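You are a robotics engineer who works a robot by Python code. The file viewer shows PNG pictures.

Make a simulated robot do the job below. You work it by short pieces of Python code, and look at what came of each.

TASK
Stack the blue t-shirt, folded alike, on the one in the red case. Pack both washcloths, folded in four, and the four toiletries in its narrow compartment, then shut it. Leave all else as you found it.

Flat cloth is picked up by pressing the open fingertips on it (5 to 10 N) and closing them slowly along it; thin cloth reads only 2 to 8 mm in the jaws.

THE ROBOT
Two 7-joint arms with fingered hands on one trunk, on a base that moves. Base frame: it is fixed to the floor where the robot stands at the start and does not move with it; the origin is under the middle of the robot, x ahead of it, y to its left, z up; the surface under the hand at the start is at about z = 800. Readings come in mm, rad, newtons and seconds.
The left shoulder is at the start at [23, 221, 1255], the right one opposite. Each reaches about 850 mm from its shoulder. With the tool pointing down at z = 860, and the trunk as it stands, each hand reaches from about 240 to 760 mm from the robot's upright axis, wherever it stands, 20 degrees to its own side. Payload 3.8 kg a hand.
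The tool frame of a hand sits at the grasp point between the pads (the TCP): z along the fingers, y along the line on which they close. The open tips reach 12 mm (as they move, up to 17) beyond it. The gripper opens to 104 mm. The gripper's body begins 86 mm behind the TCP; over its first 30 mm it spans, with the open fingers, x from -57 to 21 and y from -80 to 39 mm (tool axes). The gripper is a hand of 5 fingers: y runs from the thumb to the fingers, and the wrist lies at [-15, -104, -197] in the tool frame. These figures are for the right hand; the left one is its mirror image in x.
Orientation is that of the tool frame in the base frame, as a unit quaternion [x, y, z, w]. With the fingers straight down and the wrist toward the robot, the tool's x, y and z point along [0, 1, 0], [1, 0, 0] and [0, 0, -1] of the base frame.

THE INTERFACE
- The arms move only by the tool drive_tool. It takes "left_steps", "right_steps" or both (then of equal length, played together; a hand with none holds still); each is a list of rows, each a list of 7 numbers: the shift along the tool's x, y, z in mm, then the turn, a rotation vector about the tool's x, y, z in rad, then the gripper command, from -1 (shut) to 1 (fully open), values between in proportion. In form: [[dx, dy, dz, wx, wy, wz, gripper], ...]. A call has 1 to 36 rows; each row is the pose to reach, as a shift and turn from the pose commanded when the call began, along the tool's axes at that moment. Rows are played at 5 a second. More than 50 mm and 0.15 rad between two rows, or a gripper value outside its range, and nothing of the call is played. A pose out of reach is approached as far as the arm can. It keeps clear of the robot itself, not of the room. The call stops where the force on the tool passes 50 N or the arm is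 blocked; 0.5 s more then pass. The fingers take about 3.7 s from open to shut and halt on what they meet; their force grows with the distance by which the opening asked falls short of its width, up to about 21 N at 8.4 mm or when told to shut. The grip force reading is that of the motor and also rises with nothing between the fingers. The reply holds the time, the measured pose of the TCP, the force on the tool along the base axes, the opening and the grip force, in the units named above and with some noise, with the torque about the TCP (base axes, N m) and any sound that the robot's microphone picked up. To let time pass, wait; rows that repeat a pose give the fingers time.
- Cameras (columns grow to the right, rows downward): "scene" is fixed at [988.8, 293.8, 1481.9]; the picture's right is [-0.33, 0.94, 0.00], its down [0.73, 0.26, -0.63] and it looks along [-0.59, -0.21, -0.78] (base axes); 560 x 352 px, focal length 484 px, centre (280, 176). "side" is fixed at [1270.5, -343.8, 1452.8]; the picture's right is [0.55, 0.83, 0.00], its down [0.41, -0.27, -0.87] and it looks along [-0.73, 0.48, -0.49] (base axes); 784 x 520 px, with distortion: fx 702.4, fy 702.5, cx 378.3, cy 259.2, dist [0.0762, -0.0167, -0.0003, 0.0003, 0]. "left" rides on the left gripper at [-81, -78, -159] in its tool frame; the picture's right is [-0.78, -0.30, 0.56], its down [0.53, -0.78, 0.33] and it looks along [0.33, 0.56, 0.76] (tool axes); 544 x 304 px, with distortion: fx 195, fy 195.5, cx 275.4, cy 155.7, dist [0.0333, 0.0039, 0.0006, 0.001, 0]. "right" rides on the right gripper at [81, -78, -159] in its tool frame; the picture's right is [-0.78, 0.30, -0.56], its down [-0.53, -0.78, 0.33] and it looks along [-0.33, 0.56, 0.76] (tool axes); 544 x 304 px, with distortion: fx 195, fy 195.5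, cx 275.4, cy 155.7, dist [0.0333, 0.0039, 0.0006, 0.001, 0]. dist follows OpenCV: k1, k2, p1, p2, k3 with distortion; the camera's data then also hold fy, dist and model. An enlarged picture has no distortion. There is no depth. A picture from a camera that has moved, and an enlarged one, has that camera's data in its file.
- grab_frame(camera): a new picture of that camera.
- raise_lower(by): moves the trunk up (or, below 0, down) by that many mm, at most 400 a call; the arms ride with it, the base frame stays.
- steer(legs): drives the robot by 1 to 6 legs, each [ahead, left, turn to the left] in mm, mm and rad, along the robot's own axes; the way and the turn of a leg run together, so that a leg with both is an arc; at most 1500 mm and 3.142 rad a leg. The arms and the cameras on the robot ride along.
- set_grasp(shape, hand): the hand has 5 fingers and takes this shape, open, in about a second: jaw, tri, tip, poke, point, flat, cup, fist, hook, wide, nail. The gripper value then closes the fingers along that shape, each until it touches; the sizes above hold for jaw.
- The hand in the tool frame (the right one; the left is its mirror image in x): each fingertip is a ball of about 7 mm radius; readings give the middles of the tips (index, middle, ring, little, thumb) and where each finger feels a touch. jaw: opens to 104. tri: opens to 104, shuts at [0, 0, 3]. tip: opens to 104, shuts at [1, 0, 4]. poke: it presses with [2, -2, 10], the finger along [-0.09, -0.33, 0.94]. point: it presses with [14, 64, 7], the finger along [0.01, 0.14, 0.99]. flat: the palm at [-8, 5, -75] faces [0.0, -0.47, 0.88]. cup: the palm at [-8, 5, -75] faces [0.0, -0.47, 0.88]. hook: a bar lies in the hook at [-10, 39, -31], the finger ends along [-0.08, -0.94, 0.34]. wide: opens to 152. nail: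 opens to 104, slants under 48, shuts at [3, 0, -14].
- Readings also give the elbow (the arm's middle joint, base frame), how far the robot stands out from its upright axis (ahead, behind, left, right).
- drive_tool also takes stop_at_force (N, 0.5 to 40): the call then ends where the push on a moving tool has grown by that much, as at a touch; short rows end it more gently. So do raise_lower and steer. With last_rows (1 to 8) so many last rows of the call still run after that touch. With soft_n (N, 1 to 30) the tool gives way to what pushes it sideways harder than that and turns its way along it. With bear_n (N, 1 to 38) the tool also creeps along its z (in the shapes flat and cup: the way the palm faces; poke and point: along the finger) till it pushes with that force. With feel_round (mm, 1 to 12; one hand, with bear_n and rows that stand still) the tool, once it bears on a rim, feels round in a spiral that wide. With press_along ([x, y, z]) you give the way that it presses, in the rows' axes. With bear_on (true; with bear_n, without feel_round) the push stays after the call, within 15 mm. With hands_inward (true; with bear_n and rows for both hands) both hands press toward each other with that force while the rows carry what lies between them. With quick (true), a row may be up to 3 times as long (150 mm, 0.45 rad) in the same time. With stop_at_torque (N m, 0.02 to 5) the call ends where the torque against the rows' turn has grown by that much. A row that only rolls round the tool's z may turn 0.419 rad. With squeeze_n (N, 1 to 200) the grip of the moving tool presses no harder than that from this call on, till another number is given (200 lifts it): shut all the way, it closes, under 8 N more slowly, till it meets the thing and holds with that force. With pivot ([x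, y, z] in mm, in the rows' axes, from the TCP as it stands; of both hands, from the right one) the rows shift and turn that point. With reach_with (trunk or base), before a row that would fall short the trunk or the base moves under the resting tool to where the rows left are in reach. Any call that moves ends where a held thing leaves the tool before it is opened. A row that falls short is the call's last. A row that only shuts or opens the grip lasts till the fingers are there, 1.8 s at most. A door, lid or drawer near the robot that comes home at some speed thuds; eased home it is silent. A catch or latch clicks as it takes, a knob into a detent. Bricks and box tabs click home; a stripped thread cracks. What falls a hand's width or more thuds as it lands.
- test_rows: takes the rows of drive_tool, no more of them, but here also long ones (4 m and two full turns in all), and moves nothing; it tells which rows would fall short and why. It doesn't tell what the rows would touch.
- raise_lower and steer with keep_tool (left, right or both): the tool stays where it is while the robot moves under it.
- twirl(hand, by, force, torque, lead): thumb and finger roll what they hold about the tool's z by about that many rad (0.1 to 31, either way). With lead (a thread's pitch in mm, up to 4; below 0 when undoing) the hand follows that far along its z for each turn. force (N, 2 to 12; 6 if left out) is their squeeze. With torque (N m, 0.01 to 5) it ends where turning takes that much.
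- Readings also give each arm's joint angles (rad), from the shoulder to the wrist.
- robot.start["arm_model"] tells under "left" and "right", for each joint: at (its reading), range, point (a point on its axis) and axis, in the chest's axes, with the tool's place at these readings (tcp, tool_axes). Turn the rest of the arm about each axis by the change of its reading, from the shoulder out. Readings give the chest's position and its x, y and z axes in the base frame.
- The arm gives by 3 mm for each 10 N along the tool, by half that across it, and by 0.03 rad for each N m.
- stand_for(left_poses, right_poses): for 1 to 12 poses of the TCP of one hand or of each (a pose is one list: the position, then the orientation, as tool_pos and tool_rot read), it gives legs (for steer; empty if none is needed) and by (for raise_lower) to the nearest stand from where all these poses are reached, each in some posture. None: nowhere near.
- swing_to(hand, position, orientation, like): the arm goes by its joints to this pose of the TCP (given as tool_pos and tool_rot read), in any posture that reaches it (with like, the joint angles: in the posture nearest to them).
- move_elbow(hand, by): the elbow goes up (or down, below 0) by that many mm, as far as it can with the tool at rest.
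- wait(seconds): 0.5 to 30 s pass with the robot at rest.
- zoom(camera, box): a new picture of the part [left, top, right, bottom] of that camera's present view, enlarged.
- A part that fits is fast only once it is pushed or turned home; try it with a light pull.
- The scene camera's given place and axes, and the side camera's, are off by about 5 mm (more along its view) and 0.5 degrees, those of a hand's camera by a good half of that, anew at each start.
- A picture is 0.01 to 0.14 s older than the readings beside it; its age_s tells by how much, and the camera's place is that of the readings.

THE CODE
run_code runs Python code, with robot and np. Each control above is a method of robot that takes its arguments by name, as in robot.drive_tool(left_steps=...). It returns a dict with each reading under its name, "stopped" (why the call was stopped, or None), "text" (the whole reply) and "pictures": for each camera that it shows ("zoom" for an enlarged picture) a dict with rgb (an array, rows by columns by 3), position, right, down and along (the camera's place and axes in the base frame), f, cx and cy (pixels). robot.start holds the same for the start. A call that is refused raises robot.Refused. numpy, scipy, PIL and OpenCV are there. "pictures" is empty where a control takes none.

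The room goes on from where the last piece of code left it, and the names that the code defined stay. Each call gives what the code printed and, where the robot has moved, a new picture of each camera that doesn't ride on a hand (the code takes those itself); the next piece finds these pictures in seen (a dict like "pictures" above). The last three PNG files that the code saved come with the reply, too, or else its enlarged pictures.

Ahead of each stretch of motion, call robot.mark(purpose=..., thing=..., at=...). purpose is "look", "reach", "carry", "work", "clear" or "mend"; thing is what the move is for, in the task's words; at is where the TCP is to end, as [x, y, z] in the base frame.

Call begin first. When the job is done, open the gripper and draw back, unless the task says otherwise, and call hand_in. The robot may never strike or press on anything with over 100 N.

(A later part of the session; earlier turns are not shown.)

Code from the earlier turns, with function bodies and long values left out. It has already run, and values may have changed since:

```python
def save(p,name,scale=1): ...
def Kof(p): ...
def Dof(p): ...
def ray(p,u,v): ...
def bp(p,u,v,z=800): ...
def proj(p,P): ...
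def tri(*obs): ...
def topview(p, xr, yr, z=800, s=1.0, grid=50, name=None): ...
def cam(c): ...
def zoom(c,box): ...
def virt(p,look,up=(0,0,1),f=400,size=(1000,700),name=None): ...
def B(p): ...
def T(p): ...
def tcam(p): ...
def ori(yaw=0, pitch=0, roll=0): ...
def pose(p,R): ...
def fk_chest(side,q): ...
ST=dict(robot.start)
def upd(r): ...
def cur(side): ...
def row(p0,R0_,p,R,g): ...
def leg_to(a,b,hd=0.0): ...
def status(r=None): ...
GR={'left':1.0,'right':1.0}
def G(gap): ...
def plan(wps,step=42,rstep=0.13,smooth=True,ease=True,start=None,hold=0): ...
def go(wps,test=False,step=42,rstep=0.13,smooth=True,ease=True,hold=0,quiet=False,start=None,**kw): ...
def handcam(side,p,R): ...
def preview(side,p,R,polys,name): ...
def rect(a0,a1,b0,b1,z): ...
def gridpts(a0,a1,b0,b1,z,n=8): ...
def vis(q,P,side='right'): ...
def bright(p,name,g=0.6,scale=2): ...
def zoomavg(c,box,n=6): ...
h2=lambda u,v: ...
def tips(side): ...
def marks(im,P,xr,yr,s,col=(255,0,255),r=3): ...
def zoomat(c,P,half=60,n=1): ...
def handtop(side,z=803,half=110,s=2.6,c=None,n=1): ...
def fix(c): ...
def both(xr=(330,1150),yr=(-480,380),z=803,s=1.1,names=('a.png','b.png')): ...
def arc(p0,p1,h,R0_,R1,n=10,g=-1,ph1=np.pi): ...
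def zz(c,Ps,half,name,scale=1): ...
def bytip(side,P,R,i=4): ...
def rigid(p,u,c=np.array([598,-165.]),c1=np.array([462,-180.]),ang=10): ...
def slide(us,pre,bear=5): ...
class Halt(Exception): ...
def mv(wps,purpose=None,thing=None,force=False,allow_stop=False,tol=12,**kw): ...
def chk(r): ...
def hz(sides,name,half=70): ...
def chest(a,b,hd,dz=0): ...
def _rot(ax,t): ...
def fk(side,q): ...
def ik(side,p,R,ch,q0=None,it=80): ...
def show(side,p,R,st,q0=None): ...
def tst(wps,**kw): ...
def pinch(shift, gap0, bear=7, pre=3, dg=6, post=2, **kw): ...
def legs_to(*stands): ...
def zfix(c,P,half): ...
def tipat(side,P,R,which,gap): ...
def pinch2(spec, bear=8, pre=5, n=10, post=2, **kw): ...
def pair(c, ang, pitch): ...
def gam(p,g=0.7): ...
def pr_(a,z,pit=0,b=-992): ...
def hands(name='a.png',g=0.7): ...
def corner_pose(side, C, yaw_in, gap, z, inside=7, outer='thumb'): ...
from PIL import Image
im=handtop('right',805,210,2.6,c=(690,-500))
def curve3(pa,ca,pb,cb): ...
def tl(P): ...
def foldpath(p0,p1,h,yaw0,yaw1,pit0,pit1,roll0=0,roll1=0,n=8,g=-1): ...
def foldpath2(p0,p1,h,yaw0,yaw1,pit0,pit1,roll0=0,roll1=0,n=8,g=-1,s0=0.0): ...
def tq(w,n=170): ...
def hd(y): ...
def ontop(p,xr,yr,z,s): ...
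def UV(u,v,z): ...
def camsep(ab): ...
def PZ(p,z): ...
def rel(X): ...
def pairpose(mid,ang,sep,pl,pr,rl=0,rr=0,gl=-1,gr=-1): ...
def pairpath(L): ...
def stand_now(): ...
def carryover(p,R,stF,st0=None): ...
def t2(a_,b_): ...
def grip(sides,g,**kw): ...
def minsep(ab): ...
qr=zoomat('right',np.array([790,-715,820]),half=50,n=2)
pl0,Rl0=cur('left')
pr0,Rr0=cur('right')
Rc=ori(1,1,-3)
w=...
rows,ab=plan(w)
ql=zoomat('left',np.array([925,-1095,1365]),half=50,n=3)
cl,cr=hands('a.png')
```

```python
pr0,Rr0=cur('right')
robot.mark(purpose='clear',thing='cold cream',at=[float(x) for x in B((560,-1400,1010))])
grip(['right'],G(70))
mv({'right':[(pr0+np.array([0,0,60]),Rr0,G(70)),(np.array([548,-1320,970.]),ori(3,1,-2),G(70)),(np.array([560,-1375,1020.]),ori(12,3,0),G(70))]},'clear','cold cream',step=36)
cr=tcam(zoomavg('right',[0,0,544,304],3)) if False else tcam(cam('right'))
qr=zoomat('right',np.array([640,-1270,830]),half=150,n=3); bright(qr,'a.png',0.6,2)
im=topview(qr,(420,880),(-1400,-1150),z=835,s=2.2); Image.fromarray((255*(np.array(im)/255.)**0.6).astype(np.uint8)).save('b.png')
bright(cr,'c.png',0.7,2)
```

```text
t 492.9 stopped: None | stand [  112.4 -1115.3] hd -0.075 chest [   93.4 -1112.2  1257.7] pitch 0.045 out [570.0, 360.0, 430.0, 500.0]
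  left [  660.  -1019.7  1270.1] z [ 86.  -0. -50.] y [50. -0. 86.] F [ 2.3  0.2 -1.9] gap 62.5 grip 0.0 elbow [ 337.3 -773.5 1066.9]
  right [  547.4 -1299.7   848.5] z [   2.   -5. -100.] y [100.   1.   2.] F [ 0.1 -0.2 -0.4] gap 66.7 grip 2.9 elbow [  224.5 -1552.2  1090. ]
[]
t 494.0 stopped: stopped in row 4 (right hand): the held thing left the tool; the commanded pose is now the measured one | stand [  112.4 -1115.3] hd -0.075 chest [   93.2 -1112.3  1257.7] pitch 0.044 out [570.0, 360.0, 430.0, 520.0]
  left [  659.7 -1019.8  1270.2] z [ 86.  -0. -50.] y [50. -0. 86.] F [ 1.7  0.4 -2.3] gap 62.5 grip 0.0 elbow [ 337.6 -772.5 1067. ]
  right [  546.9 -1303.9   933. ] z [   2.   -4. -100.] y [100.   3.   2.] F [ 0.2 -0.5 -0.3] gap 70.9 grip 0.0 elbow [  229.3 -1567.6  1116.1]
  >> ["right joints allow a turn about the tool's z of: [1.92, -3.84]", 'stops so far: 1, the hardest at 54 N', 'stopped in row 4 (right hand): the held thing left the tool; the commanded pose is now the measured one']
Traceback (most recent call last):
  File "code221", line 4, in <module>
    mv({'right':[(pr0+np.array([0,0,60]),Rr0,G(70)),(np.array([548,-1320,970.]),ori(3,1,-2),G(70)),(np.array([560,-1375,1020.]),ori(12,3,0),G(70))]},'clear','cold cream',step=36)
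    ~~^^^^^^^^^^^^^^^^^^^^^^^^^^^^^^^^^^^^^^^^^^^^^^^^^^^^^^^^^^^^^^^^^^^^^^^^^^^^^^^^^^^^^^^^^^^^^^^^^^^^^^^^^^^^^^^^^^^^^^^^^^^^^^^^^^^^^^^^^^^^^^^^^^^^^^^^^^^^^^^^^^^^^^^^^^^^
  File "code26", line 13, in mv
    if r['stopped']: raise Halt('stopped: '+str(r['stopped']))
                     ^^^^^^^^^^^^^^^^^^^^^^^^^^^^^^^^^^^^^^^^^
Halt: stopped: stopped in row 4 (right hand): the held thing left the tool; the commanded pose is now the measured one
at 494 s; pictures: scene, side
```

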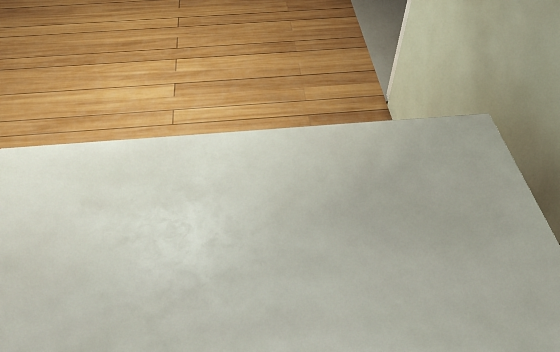

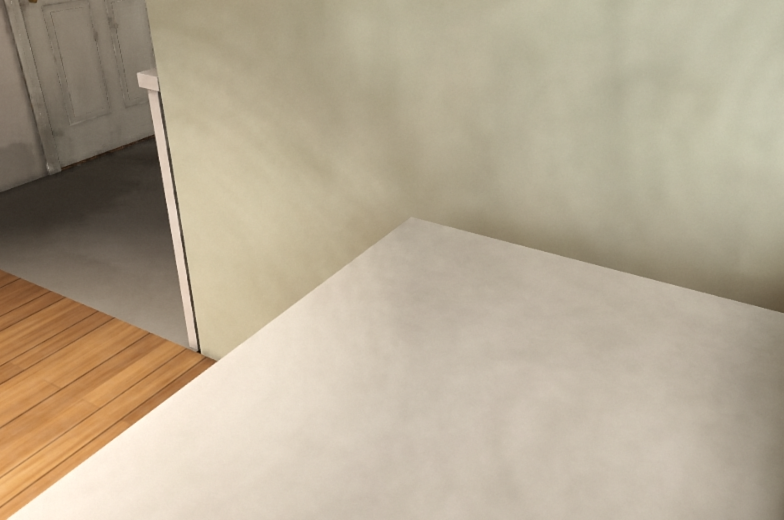

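```python
cr=tcam(cam('right')); bright(cr,'a.png',0.6,2)
qr=zoomat('right',np.array([560,-1290,830]),half=110,n=3); bright(qr,'b.png',0.55,2)
```

```text
at 494 s; pictures: a.png, b.png
```

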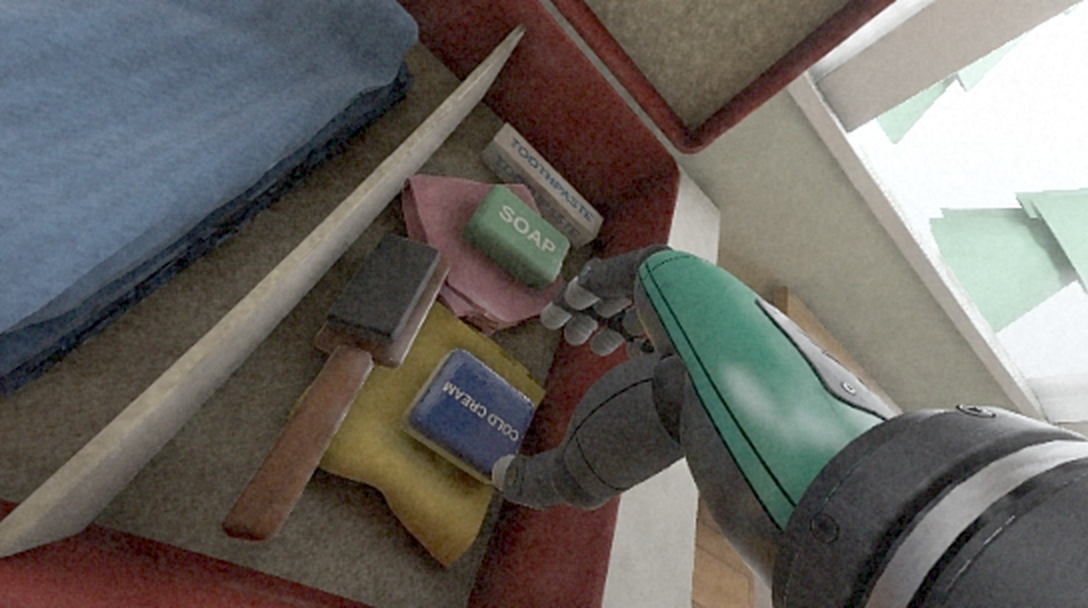

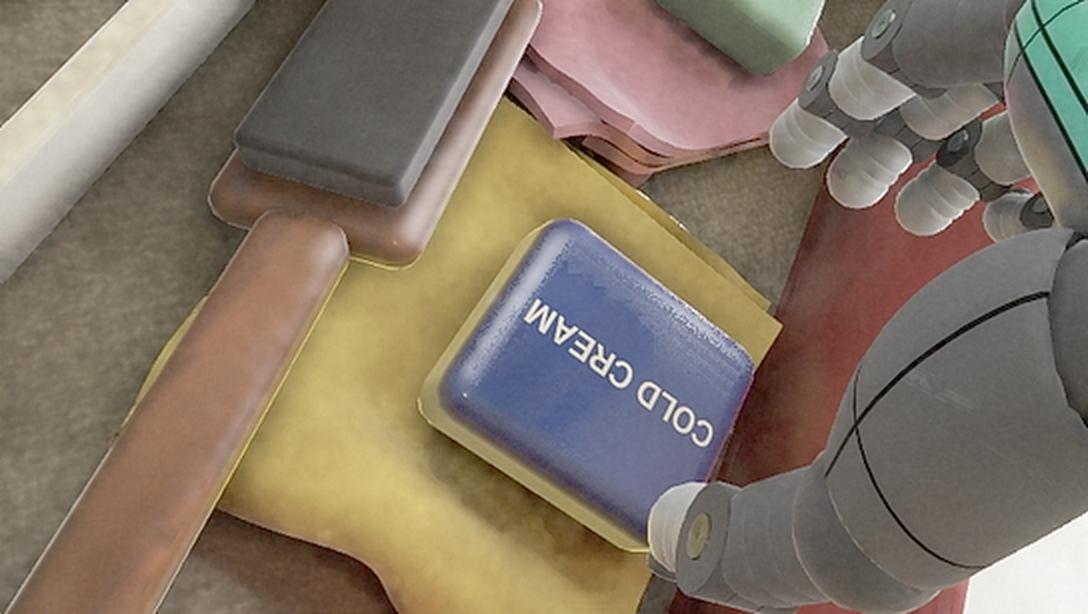

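```python
GR['right']=G(70)
w={'right':[(np.array([547,-1325,985.]),ori(6,4,-1),G(70)),(np.array([535,-1420,1060.]),ori(25,25,0),G(70)),(np.array([520,-1500,1120.]),ori(48,52,0),G(70))]}
print(tq(w,500))
mv(w,'clear','cold cream',step=42)
cl,cr=hands('a.png')
ql=zoomat('left',np.array([925,-1095,1365]),half=50,n=3); qr=zoomat('right',np.array([925,-1095,1365]),half=45,n=3); bright(qr,'b.png',0.7,2)
```

```text
11 rows; every row is in reach
t 497.2 stopped: None | stand [  112.4 -1115.4] hd -0.075 chest [   93.3 -1112.8  1258.2] pitch 0.044 out [570.0, 360.0, 430.0, 600.0]
  left [  659.9 -1020.3  1269.9] z [ 86.  -0. -50.] y [50. -0. 86.] F [ 1.8  0.5 -1.8] gap 62.5 grip 0.1 elbow [ 337.6 -772.5 1067. ]
  right [  519.7 -1500.8  1120. ] z [ 53.  59. -61.] y [41. 46. 79.] F [ 0.3 -0.  -0.4] gap 71.4 grip 0.0 elbow [  137.2 -1607.4  1367.2]
  >> ["right joints allow a turn about the tool's z of: [1.92, -6.283]", 'stops so far: 1, the hardest at 54 N']
at 497 s; pictures: scene, side, a.png, b.png
```

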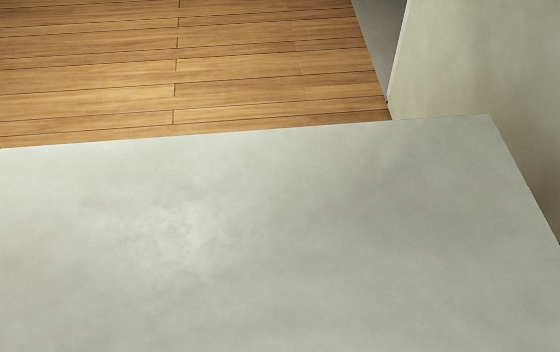

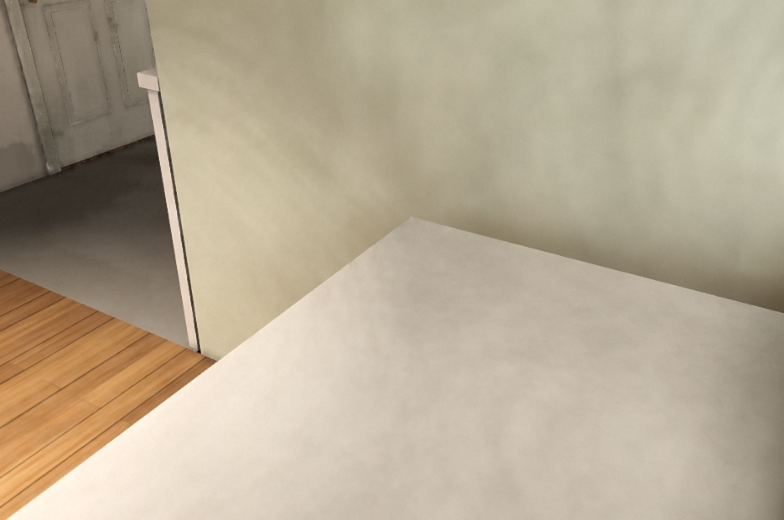

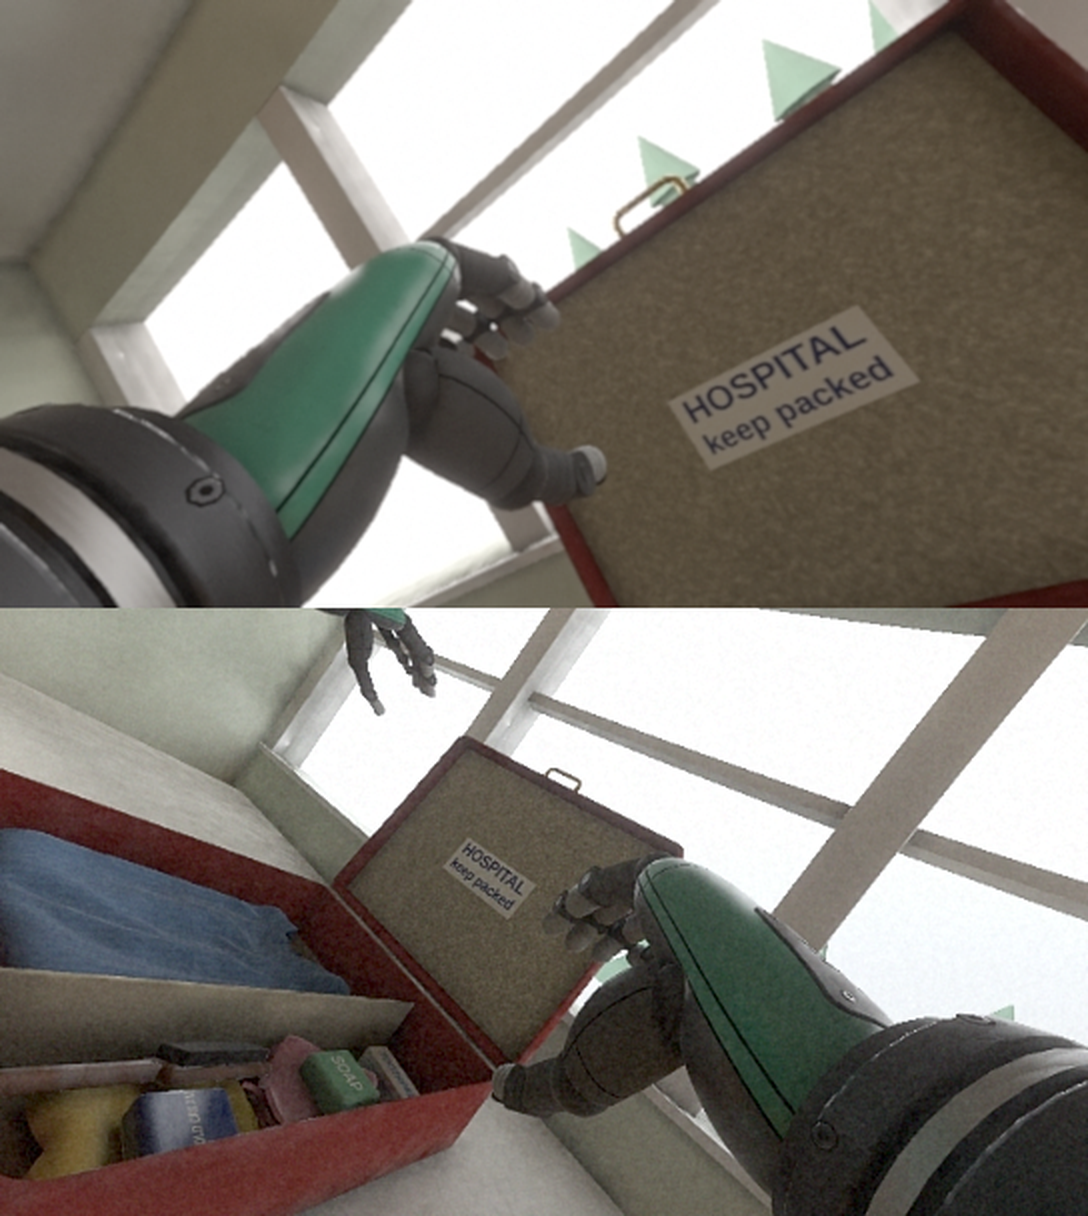

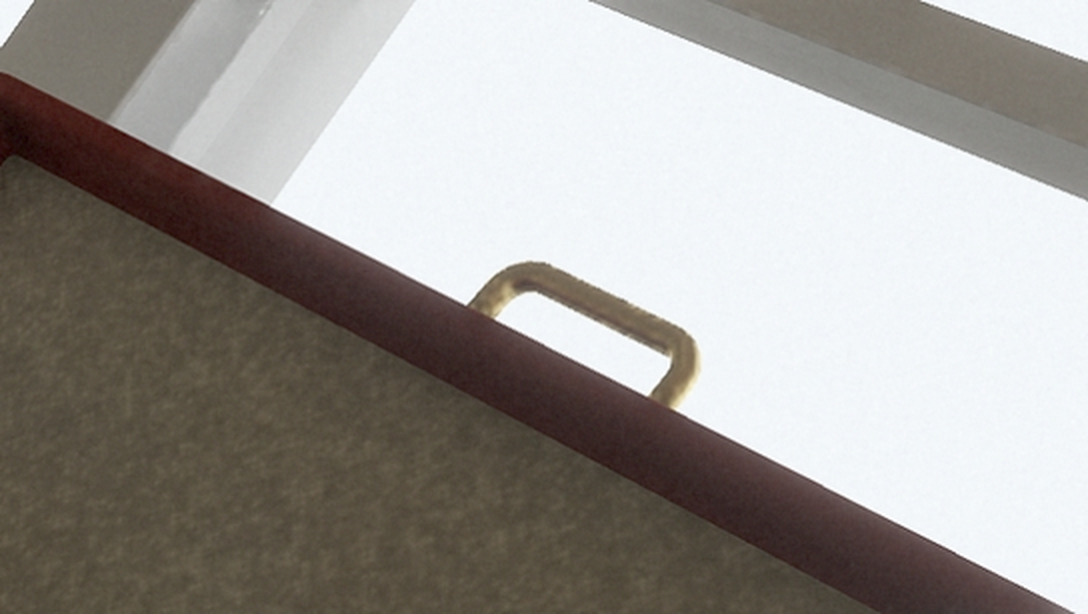

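```python
def t3(a_,b_):
    X,er=tri((ql,a_[0]/2,a_[1]/2),(qr,b_[0]/2,b_[1]/2)); return np.round(X,1),er
LC1=t3((424,358),(530,277)); LC2=t3((722,143),(683,348)); print('loop corners',LC1,LC2)
def t4(a_,b_):
    X,er=tri((cl,a_[0]/2,a_[1]/2),(cr,b_[0]/2,(b_[1]-608)/2)); return np.round(X,1),er
print('label TL',t4((668,404),(466,837)),'BL',t4((712,470),(443,865)),'TR',t4((859,306),(537,884)),'BR',t4((919,379),(510,918)))
print('inner top right',t4((955,29),(668,858)))
def onplane(p,u,v,b):
    d=ray(p,u,v); o=np.array(p['position']); return o+d*(b-o[1])/d[1]
ql2=zoomat('right',np.array([880,-810,930]),half=40,n=3); bright(ql2,'a.png',0.6,2)
ql3=zoomat('right',np.array([880,-1385,930]),half=50,n=3); bright(ql3,'b.png',0.6,2)
ql4=zoomat('right',np.array([930,-810,1340]),half=40,n=3); bright(ql4,'c.png',0.6,2)
```

```text
loop corners (array([  939.5, -1068. ,  1377. ]), [0.3, 0.3]) (array([  933.4, -1138.2,  1375. ]), [0.3, 0.3])
label TL (array([  912.7, -1006.1,  1172.4]), [0.3, 0.3]) BL (array([  899.2, -1010.4,  1100.5]), [2.3, 2.3]) TR (array([  916.5, -1202.4,  1173.7]), [1.9, 1.9]) BR (array([  908.2, -1202.6,  1099. ]), [1.5, 1.5])
inner top right (array([  927.8, -1366.9,  1327.8]), [3.9, 3.9])
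at 497 s; pictures: a.png, b.png, c.png
```

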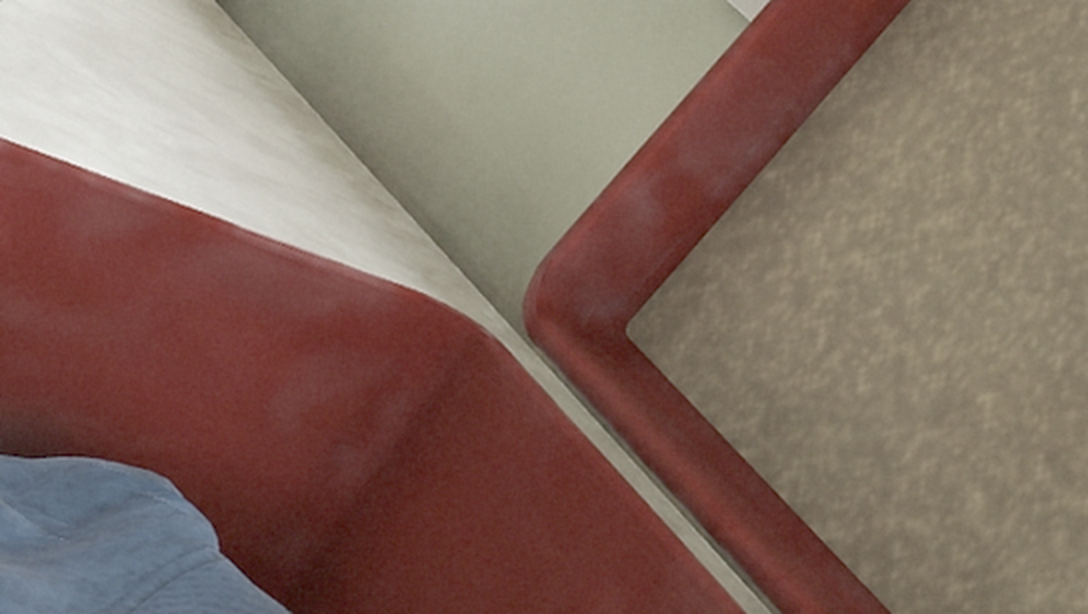

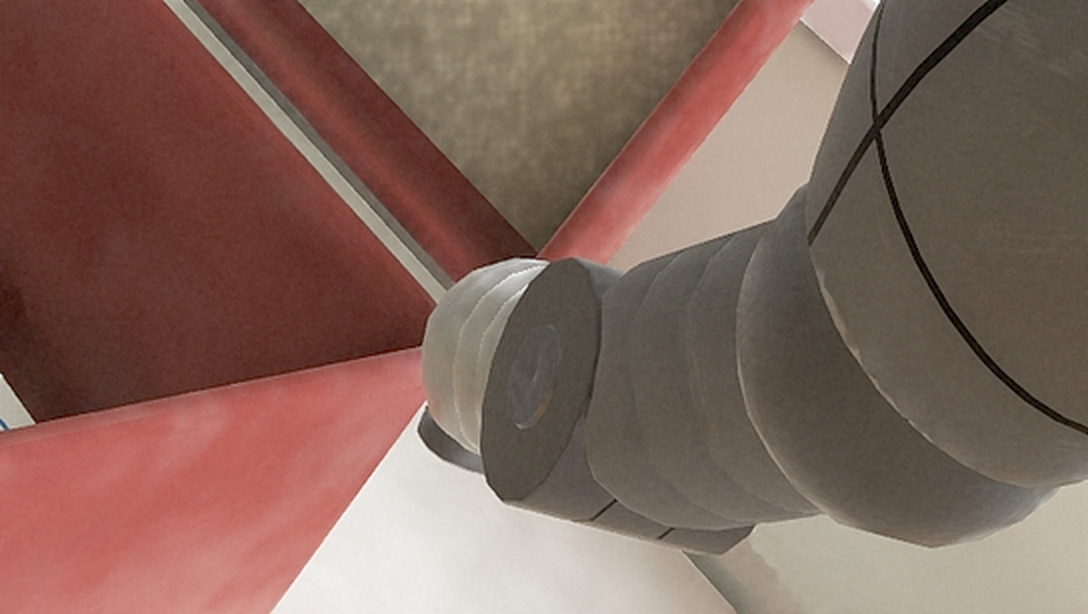

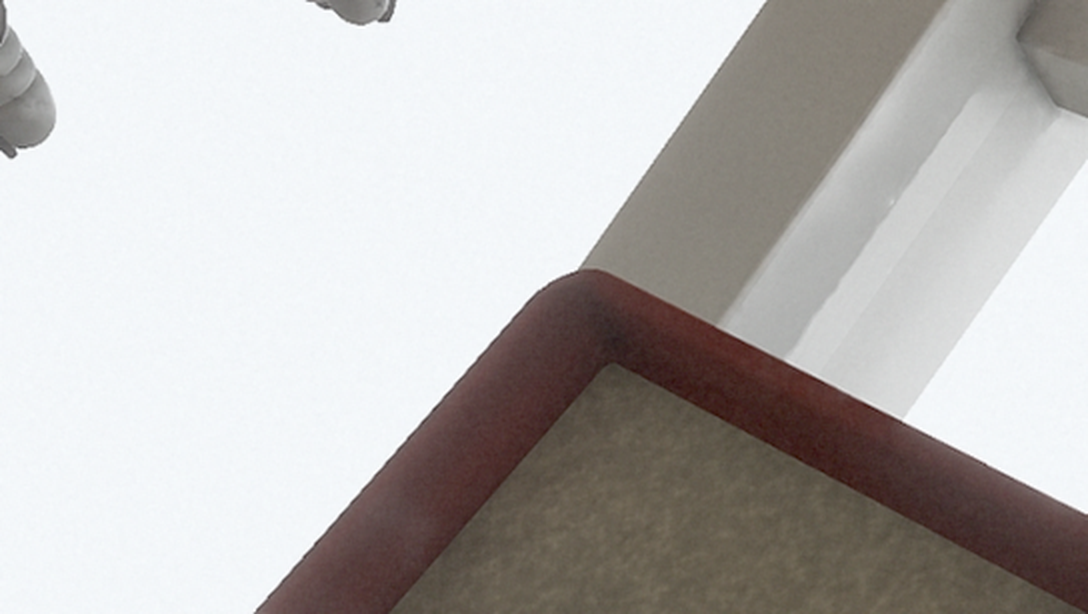

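```python
HG=np.array([866,-1102,910.]); Cb=np.array([936,-1102,1376.]); RL=np.hypot(*(Cb-HG)[[0,2]]); th0=np.degrees(np.arctan2(Cb[2]-HG[2],HG[0]-Cb[0])); print(RL,th0)
def barat(th,RL_=None,H=None):
    H=HG if H is None else H; r_=RL if RL_ is None else RL_
    return H+r_*np.array([-np.cos(np.radians(th)),0,np.sin(np.radians(th))])
def tcp_for(bar,pitch,off=(8,2,-10)):
    R=ori(0,pitch,0); return bar-R@np.array(off,float),R
ST5=(136,-1135,-12,0); ST6=(-150,-1200,-5,0)
q=np.array(ST['left_joint angles'])
for th,pt,st in [(th0,66,ST5),(85,66,ST5),(70,66,ST5),(60,66,ST5),(60,66,ST6),(45,64,ST6),(30,62,ST6),(15,60,ST6),(2,58,ST6)]:
    p,R=tcp_for(barat(th),pt); print(round(th),np.round(p),end=' '); q=show('left',p,R,st,q)
```

```text
471.22818251883024 98.54278990767571
99 [  944. -1110.  1370.] left err 0 q [ 74.  14. -33.  67. -25. -42.  52.] elbow [ 493. -929. 1185.] wrist [  722. -1095.  1355.] d 551
85 [  833. -1110.  1374.] left err 0 q [ 63.  20. -32.  99. -20. -61.  46.] elbow [ 475. -892. 1137.] wrist [  611. -1095.  1358.] d 450
70 [  713. -1110.  1347.] left err 0 q [ 52.  24. -34. 125. -24. -78.  43.] elbow [ 448. -870. 1095.] wrist [  490. -1095.  1332.] d 339
60 [  639. -1110.  1312.] left err 0 q [ 44.  26. -39. 139. -32. -87.  44.] elbow [ 424. -859. 1068.] wrist [  416. -1095.  1297.] d 273
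60 [  639. -1110.  1312.] left err 0 q [ 66.  16. -35.  73. -25. -37.  56.] elbow [ 166. -940. 1149.] wrist [  416. -1095.  1297.] d 534
45 [  541. -1110.  1237.] left err 0 q [ 46.  25. -34. 102. -28. -49.  58.] elbow [ 109. -892. 1075.] wrist [  318. -1095.  1230.] d 438
30 [  466. -1110.  1139.] left err 0 q [ 27.  29. -35. 115. -41. -52.  66.] elbow [  36. -865. 1025.] wrist [  243. -1095.  1140.] d 383
15 [  418. -1110.  1025.] left err 0 q [ 11.  30. -37. 114. -61. -48.  82.] elbow [ -31. -858.  999.] wrist [  195. -1095.  1033.] d 389
2 [  402. -1110.   919.] left err 0 q [  6.  27. -40. 101. -78. -46. 101.] elbow [ -56. -871.  987.] wrist [  180. -1095.   935.] d 442
at 497 s; pictures: none, as the robot has not moved
```

```python
robot.mark(purpose='reach',thing='lid of the red case',at=[float(x) for x in B((885,-1110,1372))])
r=upd(robot.steer(legs=legs_to(ST5[:3]),keep_tool='right')); status()
Rg=ori(0,66,0); nh=np.array([np.cos(np.radians(6.7)),0,-np.sin(np.radians(6.7))]); rh=np.array([np.sin(np.radians(6.7)),0,np.cos(np.radians(6.7))])
Pth=Cb-rh*16-nh*50; Pth[1]=-1110
w={'left':[tipat('left',Pth,Rg,'thumb',30)]}
print(w['left'][0][0],tq(w,400))
mv(w,'reach','lid of the red case',step=36)
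print(tips('left'))
ql_=zoomat('left',Cb,half=100,n=3); qr_=zoomat('right',Cb,half=45,n=3); bright(ql_,'a.png',0.7,2); bright(qr_,'b.png',0.7,2)
```

```text
t 499.1 stopped: None | stand [  132.4 -1132.1] hd -0.206 chest [  116.3 -1129.8  1258. ] pitch 0.044 out [570.0, 350.0, 430.0, 560.0]
  left [  690.  -1113.6  1270.4] z [ 86. -12. -50.] y [50. -7. 86.] F [ 2.1 -0.2 -1.6] gap 62.5 grip 0.1 elbow [ 404.1 -826.4 1066.8]
  right [  519.6 -1500.1  1120. ] z [ 53.  58. -62.] y [41. 46. 79.] F [ 0.4 -0.4 -0.1] gap 71.4 grip 0.0 elbow [  120.5 -1631.6  1351.9]
[  891.2 -1110.   1387.6] 7 rows; every row is in reach
t 501.1 stopped: None | stand [  132.5 -1132.1] hd -0.206 chest [  117.3 -1129.8  1257.7] pitch 0.045 out [760.0, 350.0, 360.0, 560.0]
  left [  891.6 -1109.4  1387. ] z [ 91.  -0. -41.] y [41. -0. 91.] F [ 2.5  0.1 -1.8] gap 28.5 grip 0.1 elbow [ 482.4 -912.3 1171.1]
  right [  520.4 -1500.1  1119.7] z [ 53.  58. -62.] y [41. 46. 79.] F [ 0.4 -0.2 -0.1] gap 71.4 grip 0.1 elbow [  120.5 -1631.6  1351.9]
  >> ["left joints allow a turn about the tool's z of: [2.269, -1.571]", 'stops so far: 1, the hardest at 54 N']
[[  903.5 -1115.1  1404. ]
 [  905.6 -1099.1  1406.8]
 [  901.2 -1082.8  1407.8]
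 [  891.2 -1065.9  1415.2]
 [  886.8 -1108.9  1368.4]]
at 501 s; pictures: scene, side, a.png, b.png
```

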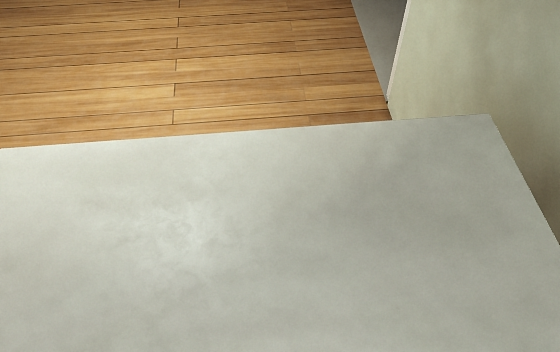

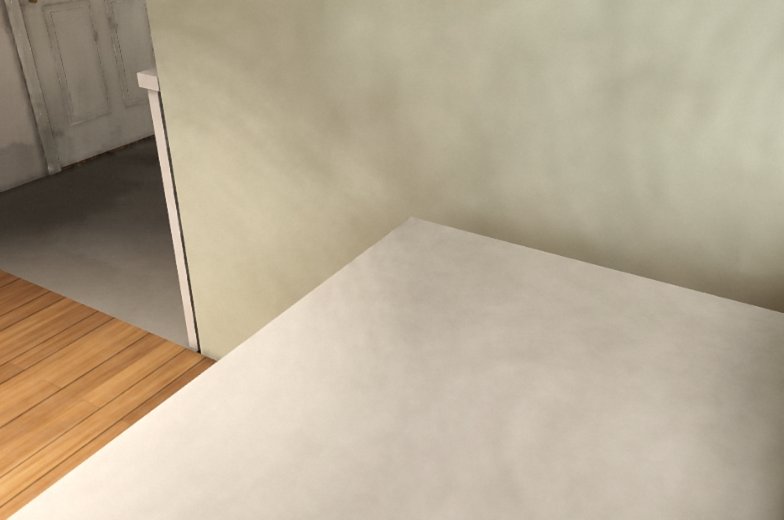

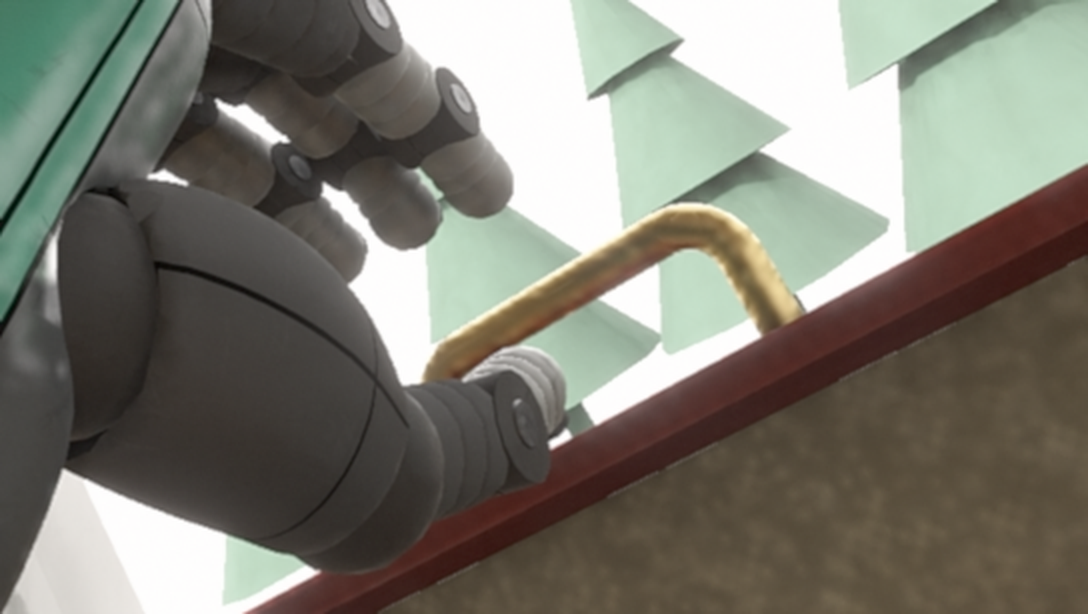

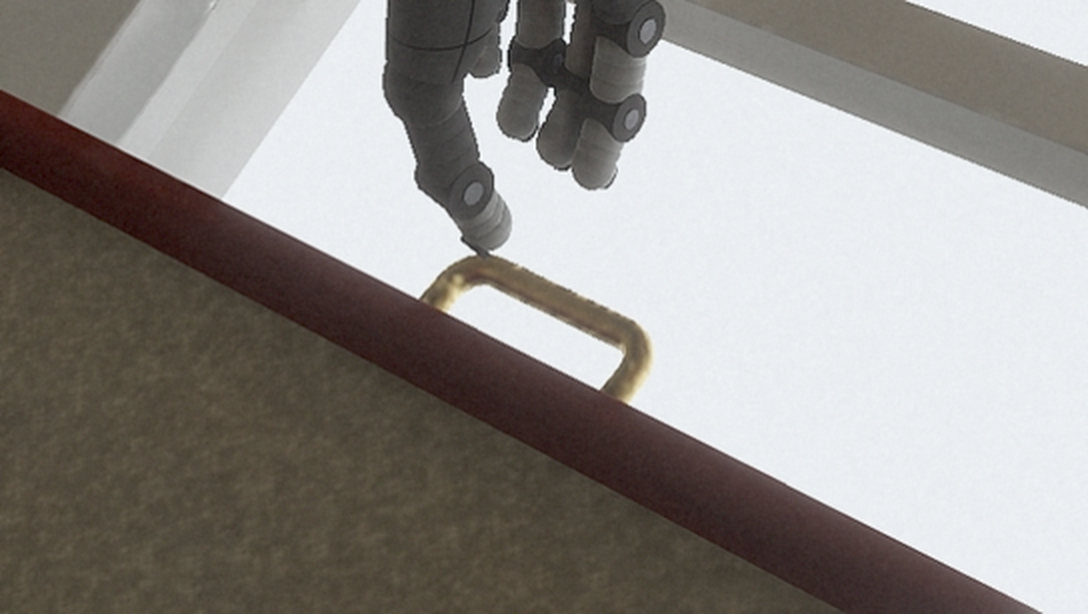

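```python
def t5(a_,b_):
    X,er=tri((ql_,a_[0]/2,a_[1]/2),(qr_,b_[0]/2,b_[1]/2)); return np.round(X,1),er
c1=t5((447,362),(481,269)); c2=t5((694,223),(634,339)); print('corners',c1,c2)
print('thumb',t5((530,384),(490,228)),'index',t5((481,183),(596,168)))
print('left-only: right corner',tri((ql_,694/2,223/2),(ql,722/2,143/2)),'left corner',tri((ql_,447/2,362/2),(ql,424/2,358/2)))
# bar and lid edge as lines along b: intersect the planes seen from both cameras
def line_b(obs):
    A=[];bb=[]
    for p,u,v in obs:
        d=ray(p,u/2,v/2); o=np.array(p['position']); n=np.array([d[2],-d[0]]); n/=np.linalg.norm(n); A.append(n); bb.append(n@o[[0,2]])
    A=np.array(A); x=np.linalg.lstsq(A,np.array(bb),rcond=None)[0]; return np.round(x,1),np.round(A@x-bb,1)
print('bar',line_b([(ql_,570,287),(qr_,560,298),(ql,570,240)]))
print('edge',line_b([(ql_,700,369),(qr_,520,349),(ql,620,337)]))
for a_ in (915,925,935,945):
    d=ray(ql_,570/2,287/2); o=np.array(ql_['position']); d2_=ray(ql_,700/2,369/2)
    print(a_,'bar z',round((o+d*(a_-o[0])/d[0])[2],1),'edge z',round((o+d2_*(a_-o[0])/d2_[0])[2],1))
print(ql_['position'])
```

```text
corners (array([  933.1, -1074.2,  1376.9]), [1.8, 1.8]) (array([  929.7, -1140.4,  1376.1]), [1.1, 1.1])
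thumb (array([  878.2, -1114.6,  1368.1]), [1.3, 1.3]) index (array([  893.7, -1120. ,  1402.6]), [0.1, 0.1])
left-only: right corner (array([  941.3, -1138.6,  1376.5]), [0.3, 0.3]) left corner (array([  948.7, -1067.4,  1378.2]), [0.4, 0.4])
bar (array([ 934. , 1378.1]), array([ 0.3,  0.5, -0.8]))
edge (array([ 917.9, 1353.1]), array([ 0.2,  0.3, -0.5]))
915 bar z 1378.6 edge z 1353.7
925 bar z 1378.5 edge z 1352.3
935 bar z 1378.4 edge z 1351.0
945 bar z 1378.3 edge z 1349.7
[  713.8 -1190.4  1380.5]
at 501 s; pictures: none, as the robot has not moved
```

```python
off=np.array([9.2,5.3,0.8]); p,R=cur('left')
for n_,a_,b_ in [('thumb IP',(521,424),(472,192)),('index DIP',(458,99),(630,118)),('index PIP',(379,12),(646,32)),('thumb tip',(530,384),(490,228))]:
    X,er=t5(a_,b_); print(n_,X+off,'tool',np.round(R.T@(X+off-p),1),er)
```

```text
thumb IP [  864.7 -1115.8  1366.7] tool [ -6.5 -29.5 -16.2] [0.7, 0.7]
index DIP [  893.1 -1122.6  1416.3] tool [-13.1  27.4 -10.6] [0.3, 0.3]
index PIP [  873.7 -1125.8  1431.1] tool [-16.3  33.  -34.4] [0.1, 0.1]
thumb tip [  887.4 -1109.3  1368.9] tool [  0.  -18.2   3.6] [1.3, 1.3]
at 501 s; pictures: none, as the robot has not moved
```

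```python
Cb=np.array([942,-1102,1378.]); tt_=np.array(ST['left_fingertips'][4],float); print(tt_)
tt_=np.array([0,-18.7,3.0]); Rg=ori(0,52,0)
def thumbpose(r_,n_,R): 
    P=Cb+rh*r_+nh*n_; P[1]=-1110; return (P-R@tt_,R,G(30))
w={'left':[thumbpose(-15.5,-32,Rg),thumbpose(-15.5,9,Rg)]}
print(tq(w,300))
mv({'left':w['left'][:1]},'reach','lid of the red case',step=20,rstep=0.08)
mv({'left':w['left'][1:]},'reach','lid of the red case',step=10,allow_stop=True,stop_at_force=4)
print(tips('left'))
ql_=zoomat('left',Cb,half=80,n=2); qr_=zoomat('right',Cb,half=45,n=2); bright(ql_,'a.png',0.7,2); bright(qr_,'b.png',0.7,2)
```

```text
[  0.4 -18.9   3.2]
4 rows; every row is in reach
t 502.5 stopped: None | stand [  132.4 -1132.1] hd -0.206 chest [  117.1 -1130.1  1257.7] pitch 0.045 out [790.0, 350.0, 340.0, 560.0]
  left [  918.1 -1110.8  1383.3] z [ 79.   0. -61.] y [61.  1. 79.] F [ 2.3 -0.1 -2.2] gap 29.1 grip 0.1 elbow [ 492.5 -937.9 1218.9]
  right [  520.4 -1500.3  1119.6] z [ 52.  59. -62.] y [41. 46. 79.] F [ 0.5 -0.3  0.1] gap 71.4 grip 0.0 elbow [  120.5 -1631.6  1351.9]
  >> ["left joints allow a turn about the tool's z of: [1.396, -1.047]", 'stops so far: 1, the hardest at 54 N']
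t 504.6 stopped: None | stand [  132.5 -1132. ] hd -0.206 chest [  117.1 -1129.9  1257.7] pitch 0.045 out [830.0, 350.0, 330.0, 560.0]
  left [  958.1 -1109.9  1377.9] z [ 79.  -0. -62.] y [62.  0. 79.] F [0.  0.1 0.1] gap 28.9 grip 0.1 elbow [ 493.  -955.7 1248. ]
  right [  520.3 -1500.3  1119.7] z [ 53.  58. -62.] y [41. 46. 79.] F [ 0.6 -0.7  0. ] gap 71.4 grip 0.1 elbow [  120.5 -1631.6  1351.9]
  >> ["left joints allow a turn about the tool's z of: [1.047, -0.698]", 'stops so far: 1, the hardest at 54 N']
[[  975.  -1116.   1393.2]
 [  974.1 -1098.5  1391.8]
 [  972.3 -1083.2  1395.7]
 [  964.3 -1066.3  1405.2]
 [  946.8 -1109.4  1359.7]]
at 505 s; pictures: scene, side, a.png, b.png
```

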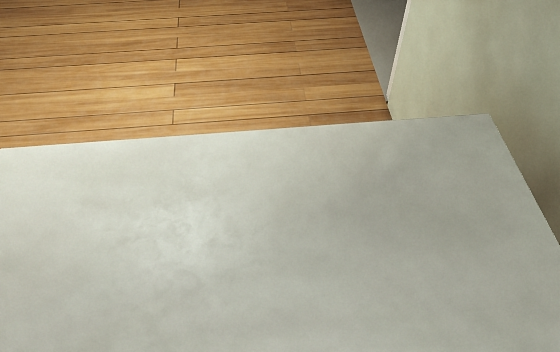

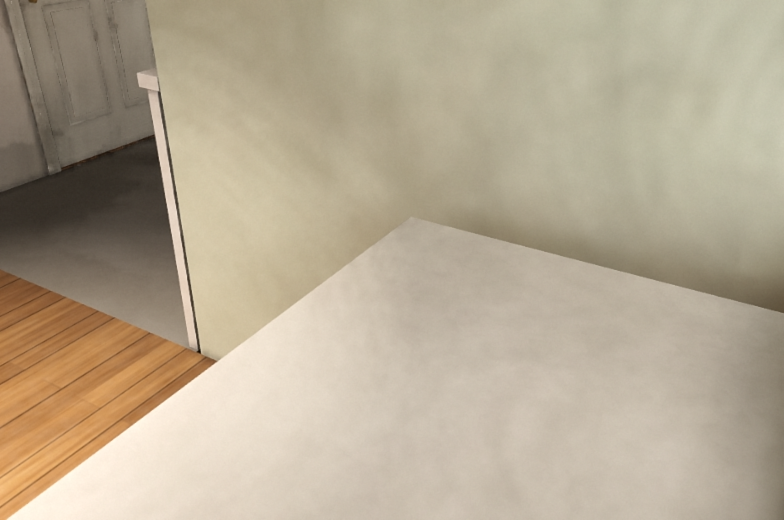

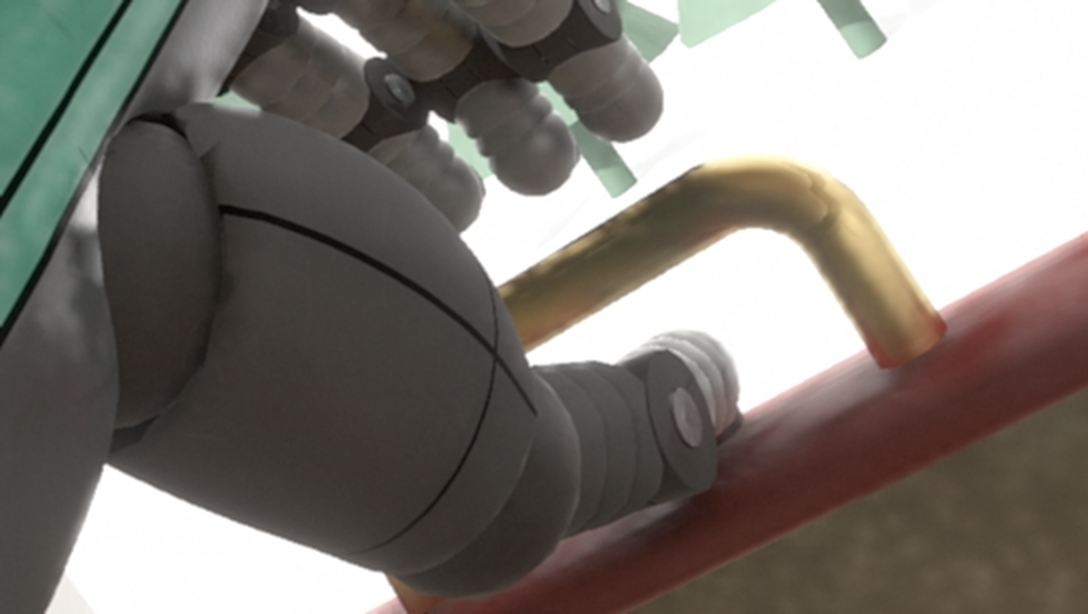

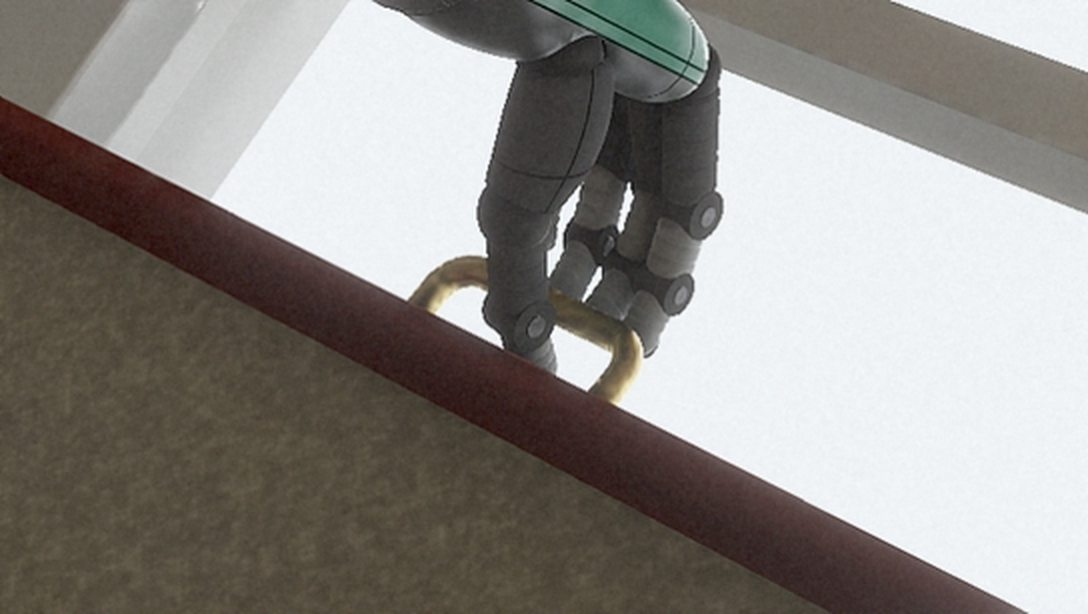

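```python
p,R=cur('left')
X1,e1=t5((686,417),(536,324)); X2,e2=t5((790,192),(622,344)); X3,e3=t5((600,3),(680,295))
IPt=p+R@np.array([-6.5,-29.5,-16.2]); DIPt=p+R@np.array([-13.1,27.4,-10.6])
o1=IPt-X1; o3=DIPt-X3; print(o1,o3,e1,e2,e3)
bar=X2+(o1+o3)/2; print('corner',bar,'tool',R.T@(bar-p))
d=ray(ql_,620/2,245/2); o=np.array(ql_['position']); print('bar on ray',[np.round(o+d*(a_-o[0])/d[0],1) for a_ in (935,942,949)])
print([l for l in ST['text'].split('\n') if 'touch' in l] if 'text' in ST else '')
```

```text
[8.9 4.2 0.4] [ 7.7  4.2 -1.1] [1.7, 1.7] [2.6, 2.6] [0.9, 0.9]
corner [  941.1 -1136.7  1375.8] tool [-26.8 -12.2 -12. ]
bar on ray [array([  935. , -1120.3,  1382.2]), array([  942. , -1117. ,  1380.7]), array([  949. , -1113.7,  1379.2])]
[]
at 505 s; pictures: none, as the robot has not moved
```

```python
robot.mark(purpose='work',thing='lid of the red case',at=[float(x) for x in B((400,-1110,925))])
rows_=[[0,-8*u,-1.5*u,0,0,0,G(g)] for u,g in [(0,24),(0.15,18),(0.4,12),(0.65,6),(0.9,0),(1,0),(1,0),(1,0)]]
r=upd(robot.drive_tool(left_steps=rows_,squeeze_n=200)); GR['left']=-1.0; status(); print([l for l in r['text'].split('\n') if 'touch' in l or 'mean' in l or 'sound' in l or 'torque' in l])
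print(np.round(ST['left_fingertips'],1))
ql_=zoomat('left',Cb,half=80,n=2); qr_=zoomat('right',Cb,half=45,n=2); bright(ql_,'a.png',0.7,2); bright(qr_,'b.png',0.7,2)
```

```text
t 506.9 stopped: None | stand [  132.5 -1132. ] hd -0.206 chest [  117.7 -1129.9  1257.7] pitch 0.045 out [810.0, 350.0, 330.0, 560.0]
  left [  952.9 -1108.6  1372.4] z [ 79.   0. -62.] y [62. -0. 79.] F [1.5 1.2 0.2] gap 3.8 grip 20.7 elbow [ 493.1 -951.1 1237.1]
  right [  520.8 -1500.2  1119.4] z [ 52.  59. -62.] y [41. 46. 79.] F [ 0.5 -0.3 -0.1] gap 71.4 grip 0.0 elbow [  120.6 -1631.6  1351. ]
['left_mean force: [1.59, 0.81, 2.26]', 'left_wrist_torque: [0.11, 0.02, -0.08]', 'left_touch: [[-6.1, 1.9, -4.3], [8.6, 0.1, -3.4], [26.8, 2.6, -7.0], [40.8, 4.1, -11.4], [-1.0, -4.8, -5.6]]', 'right_mean force: [0.66, -0.33, 0.04]', 'right_wrist_torque: [0.02, -0.01, 0.08]']
[[ -5.6   2.    4.1]
 [ 11.2   2.6   1.3]
 [ 26.9   2.8  -0.4]
 [ 42.7   6.7 -11.5]
 [  0.1  -7.1   0. ]]
at 507 s; pictures: scene, side, a.png, b.png
```

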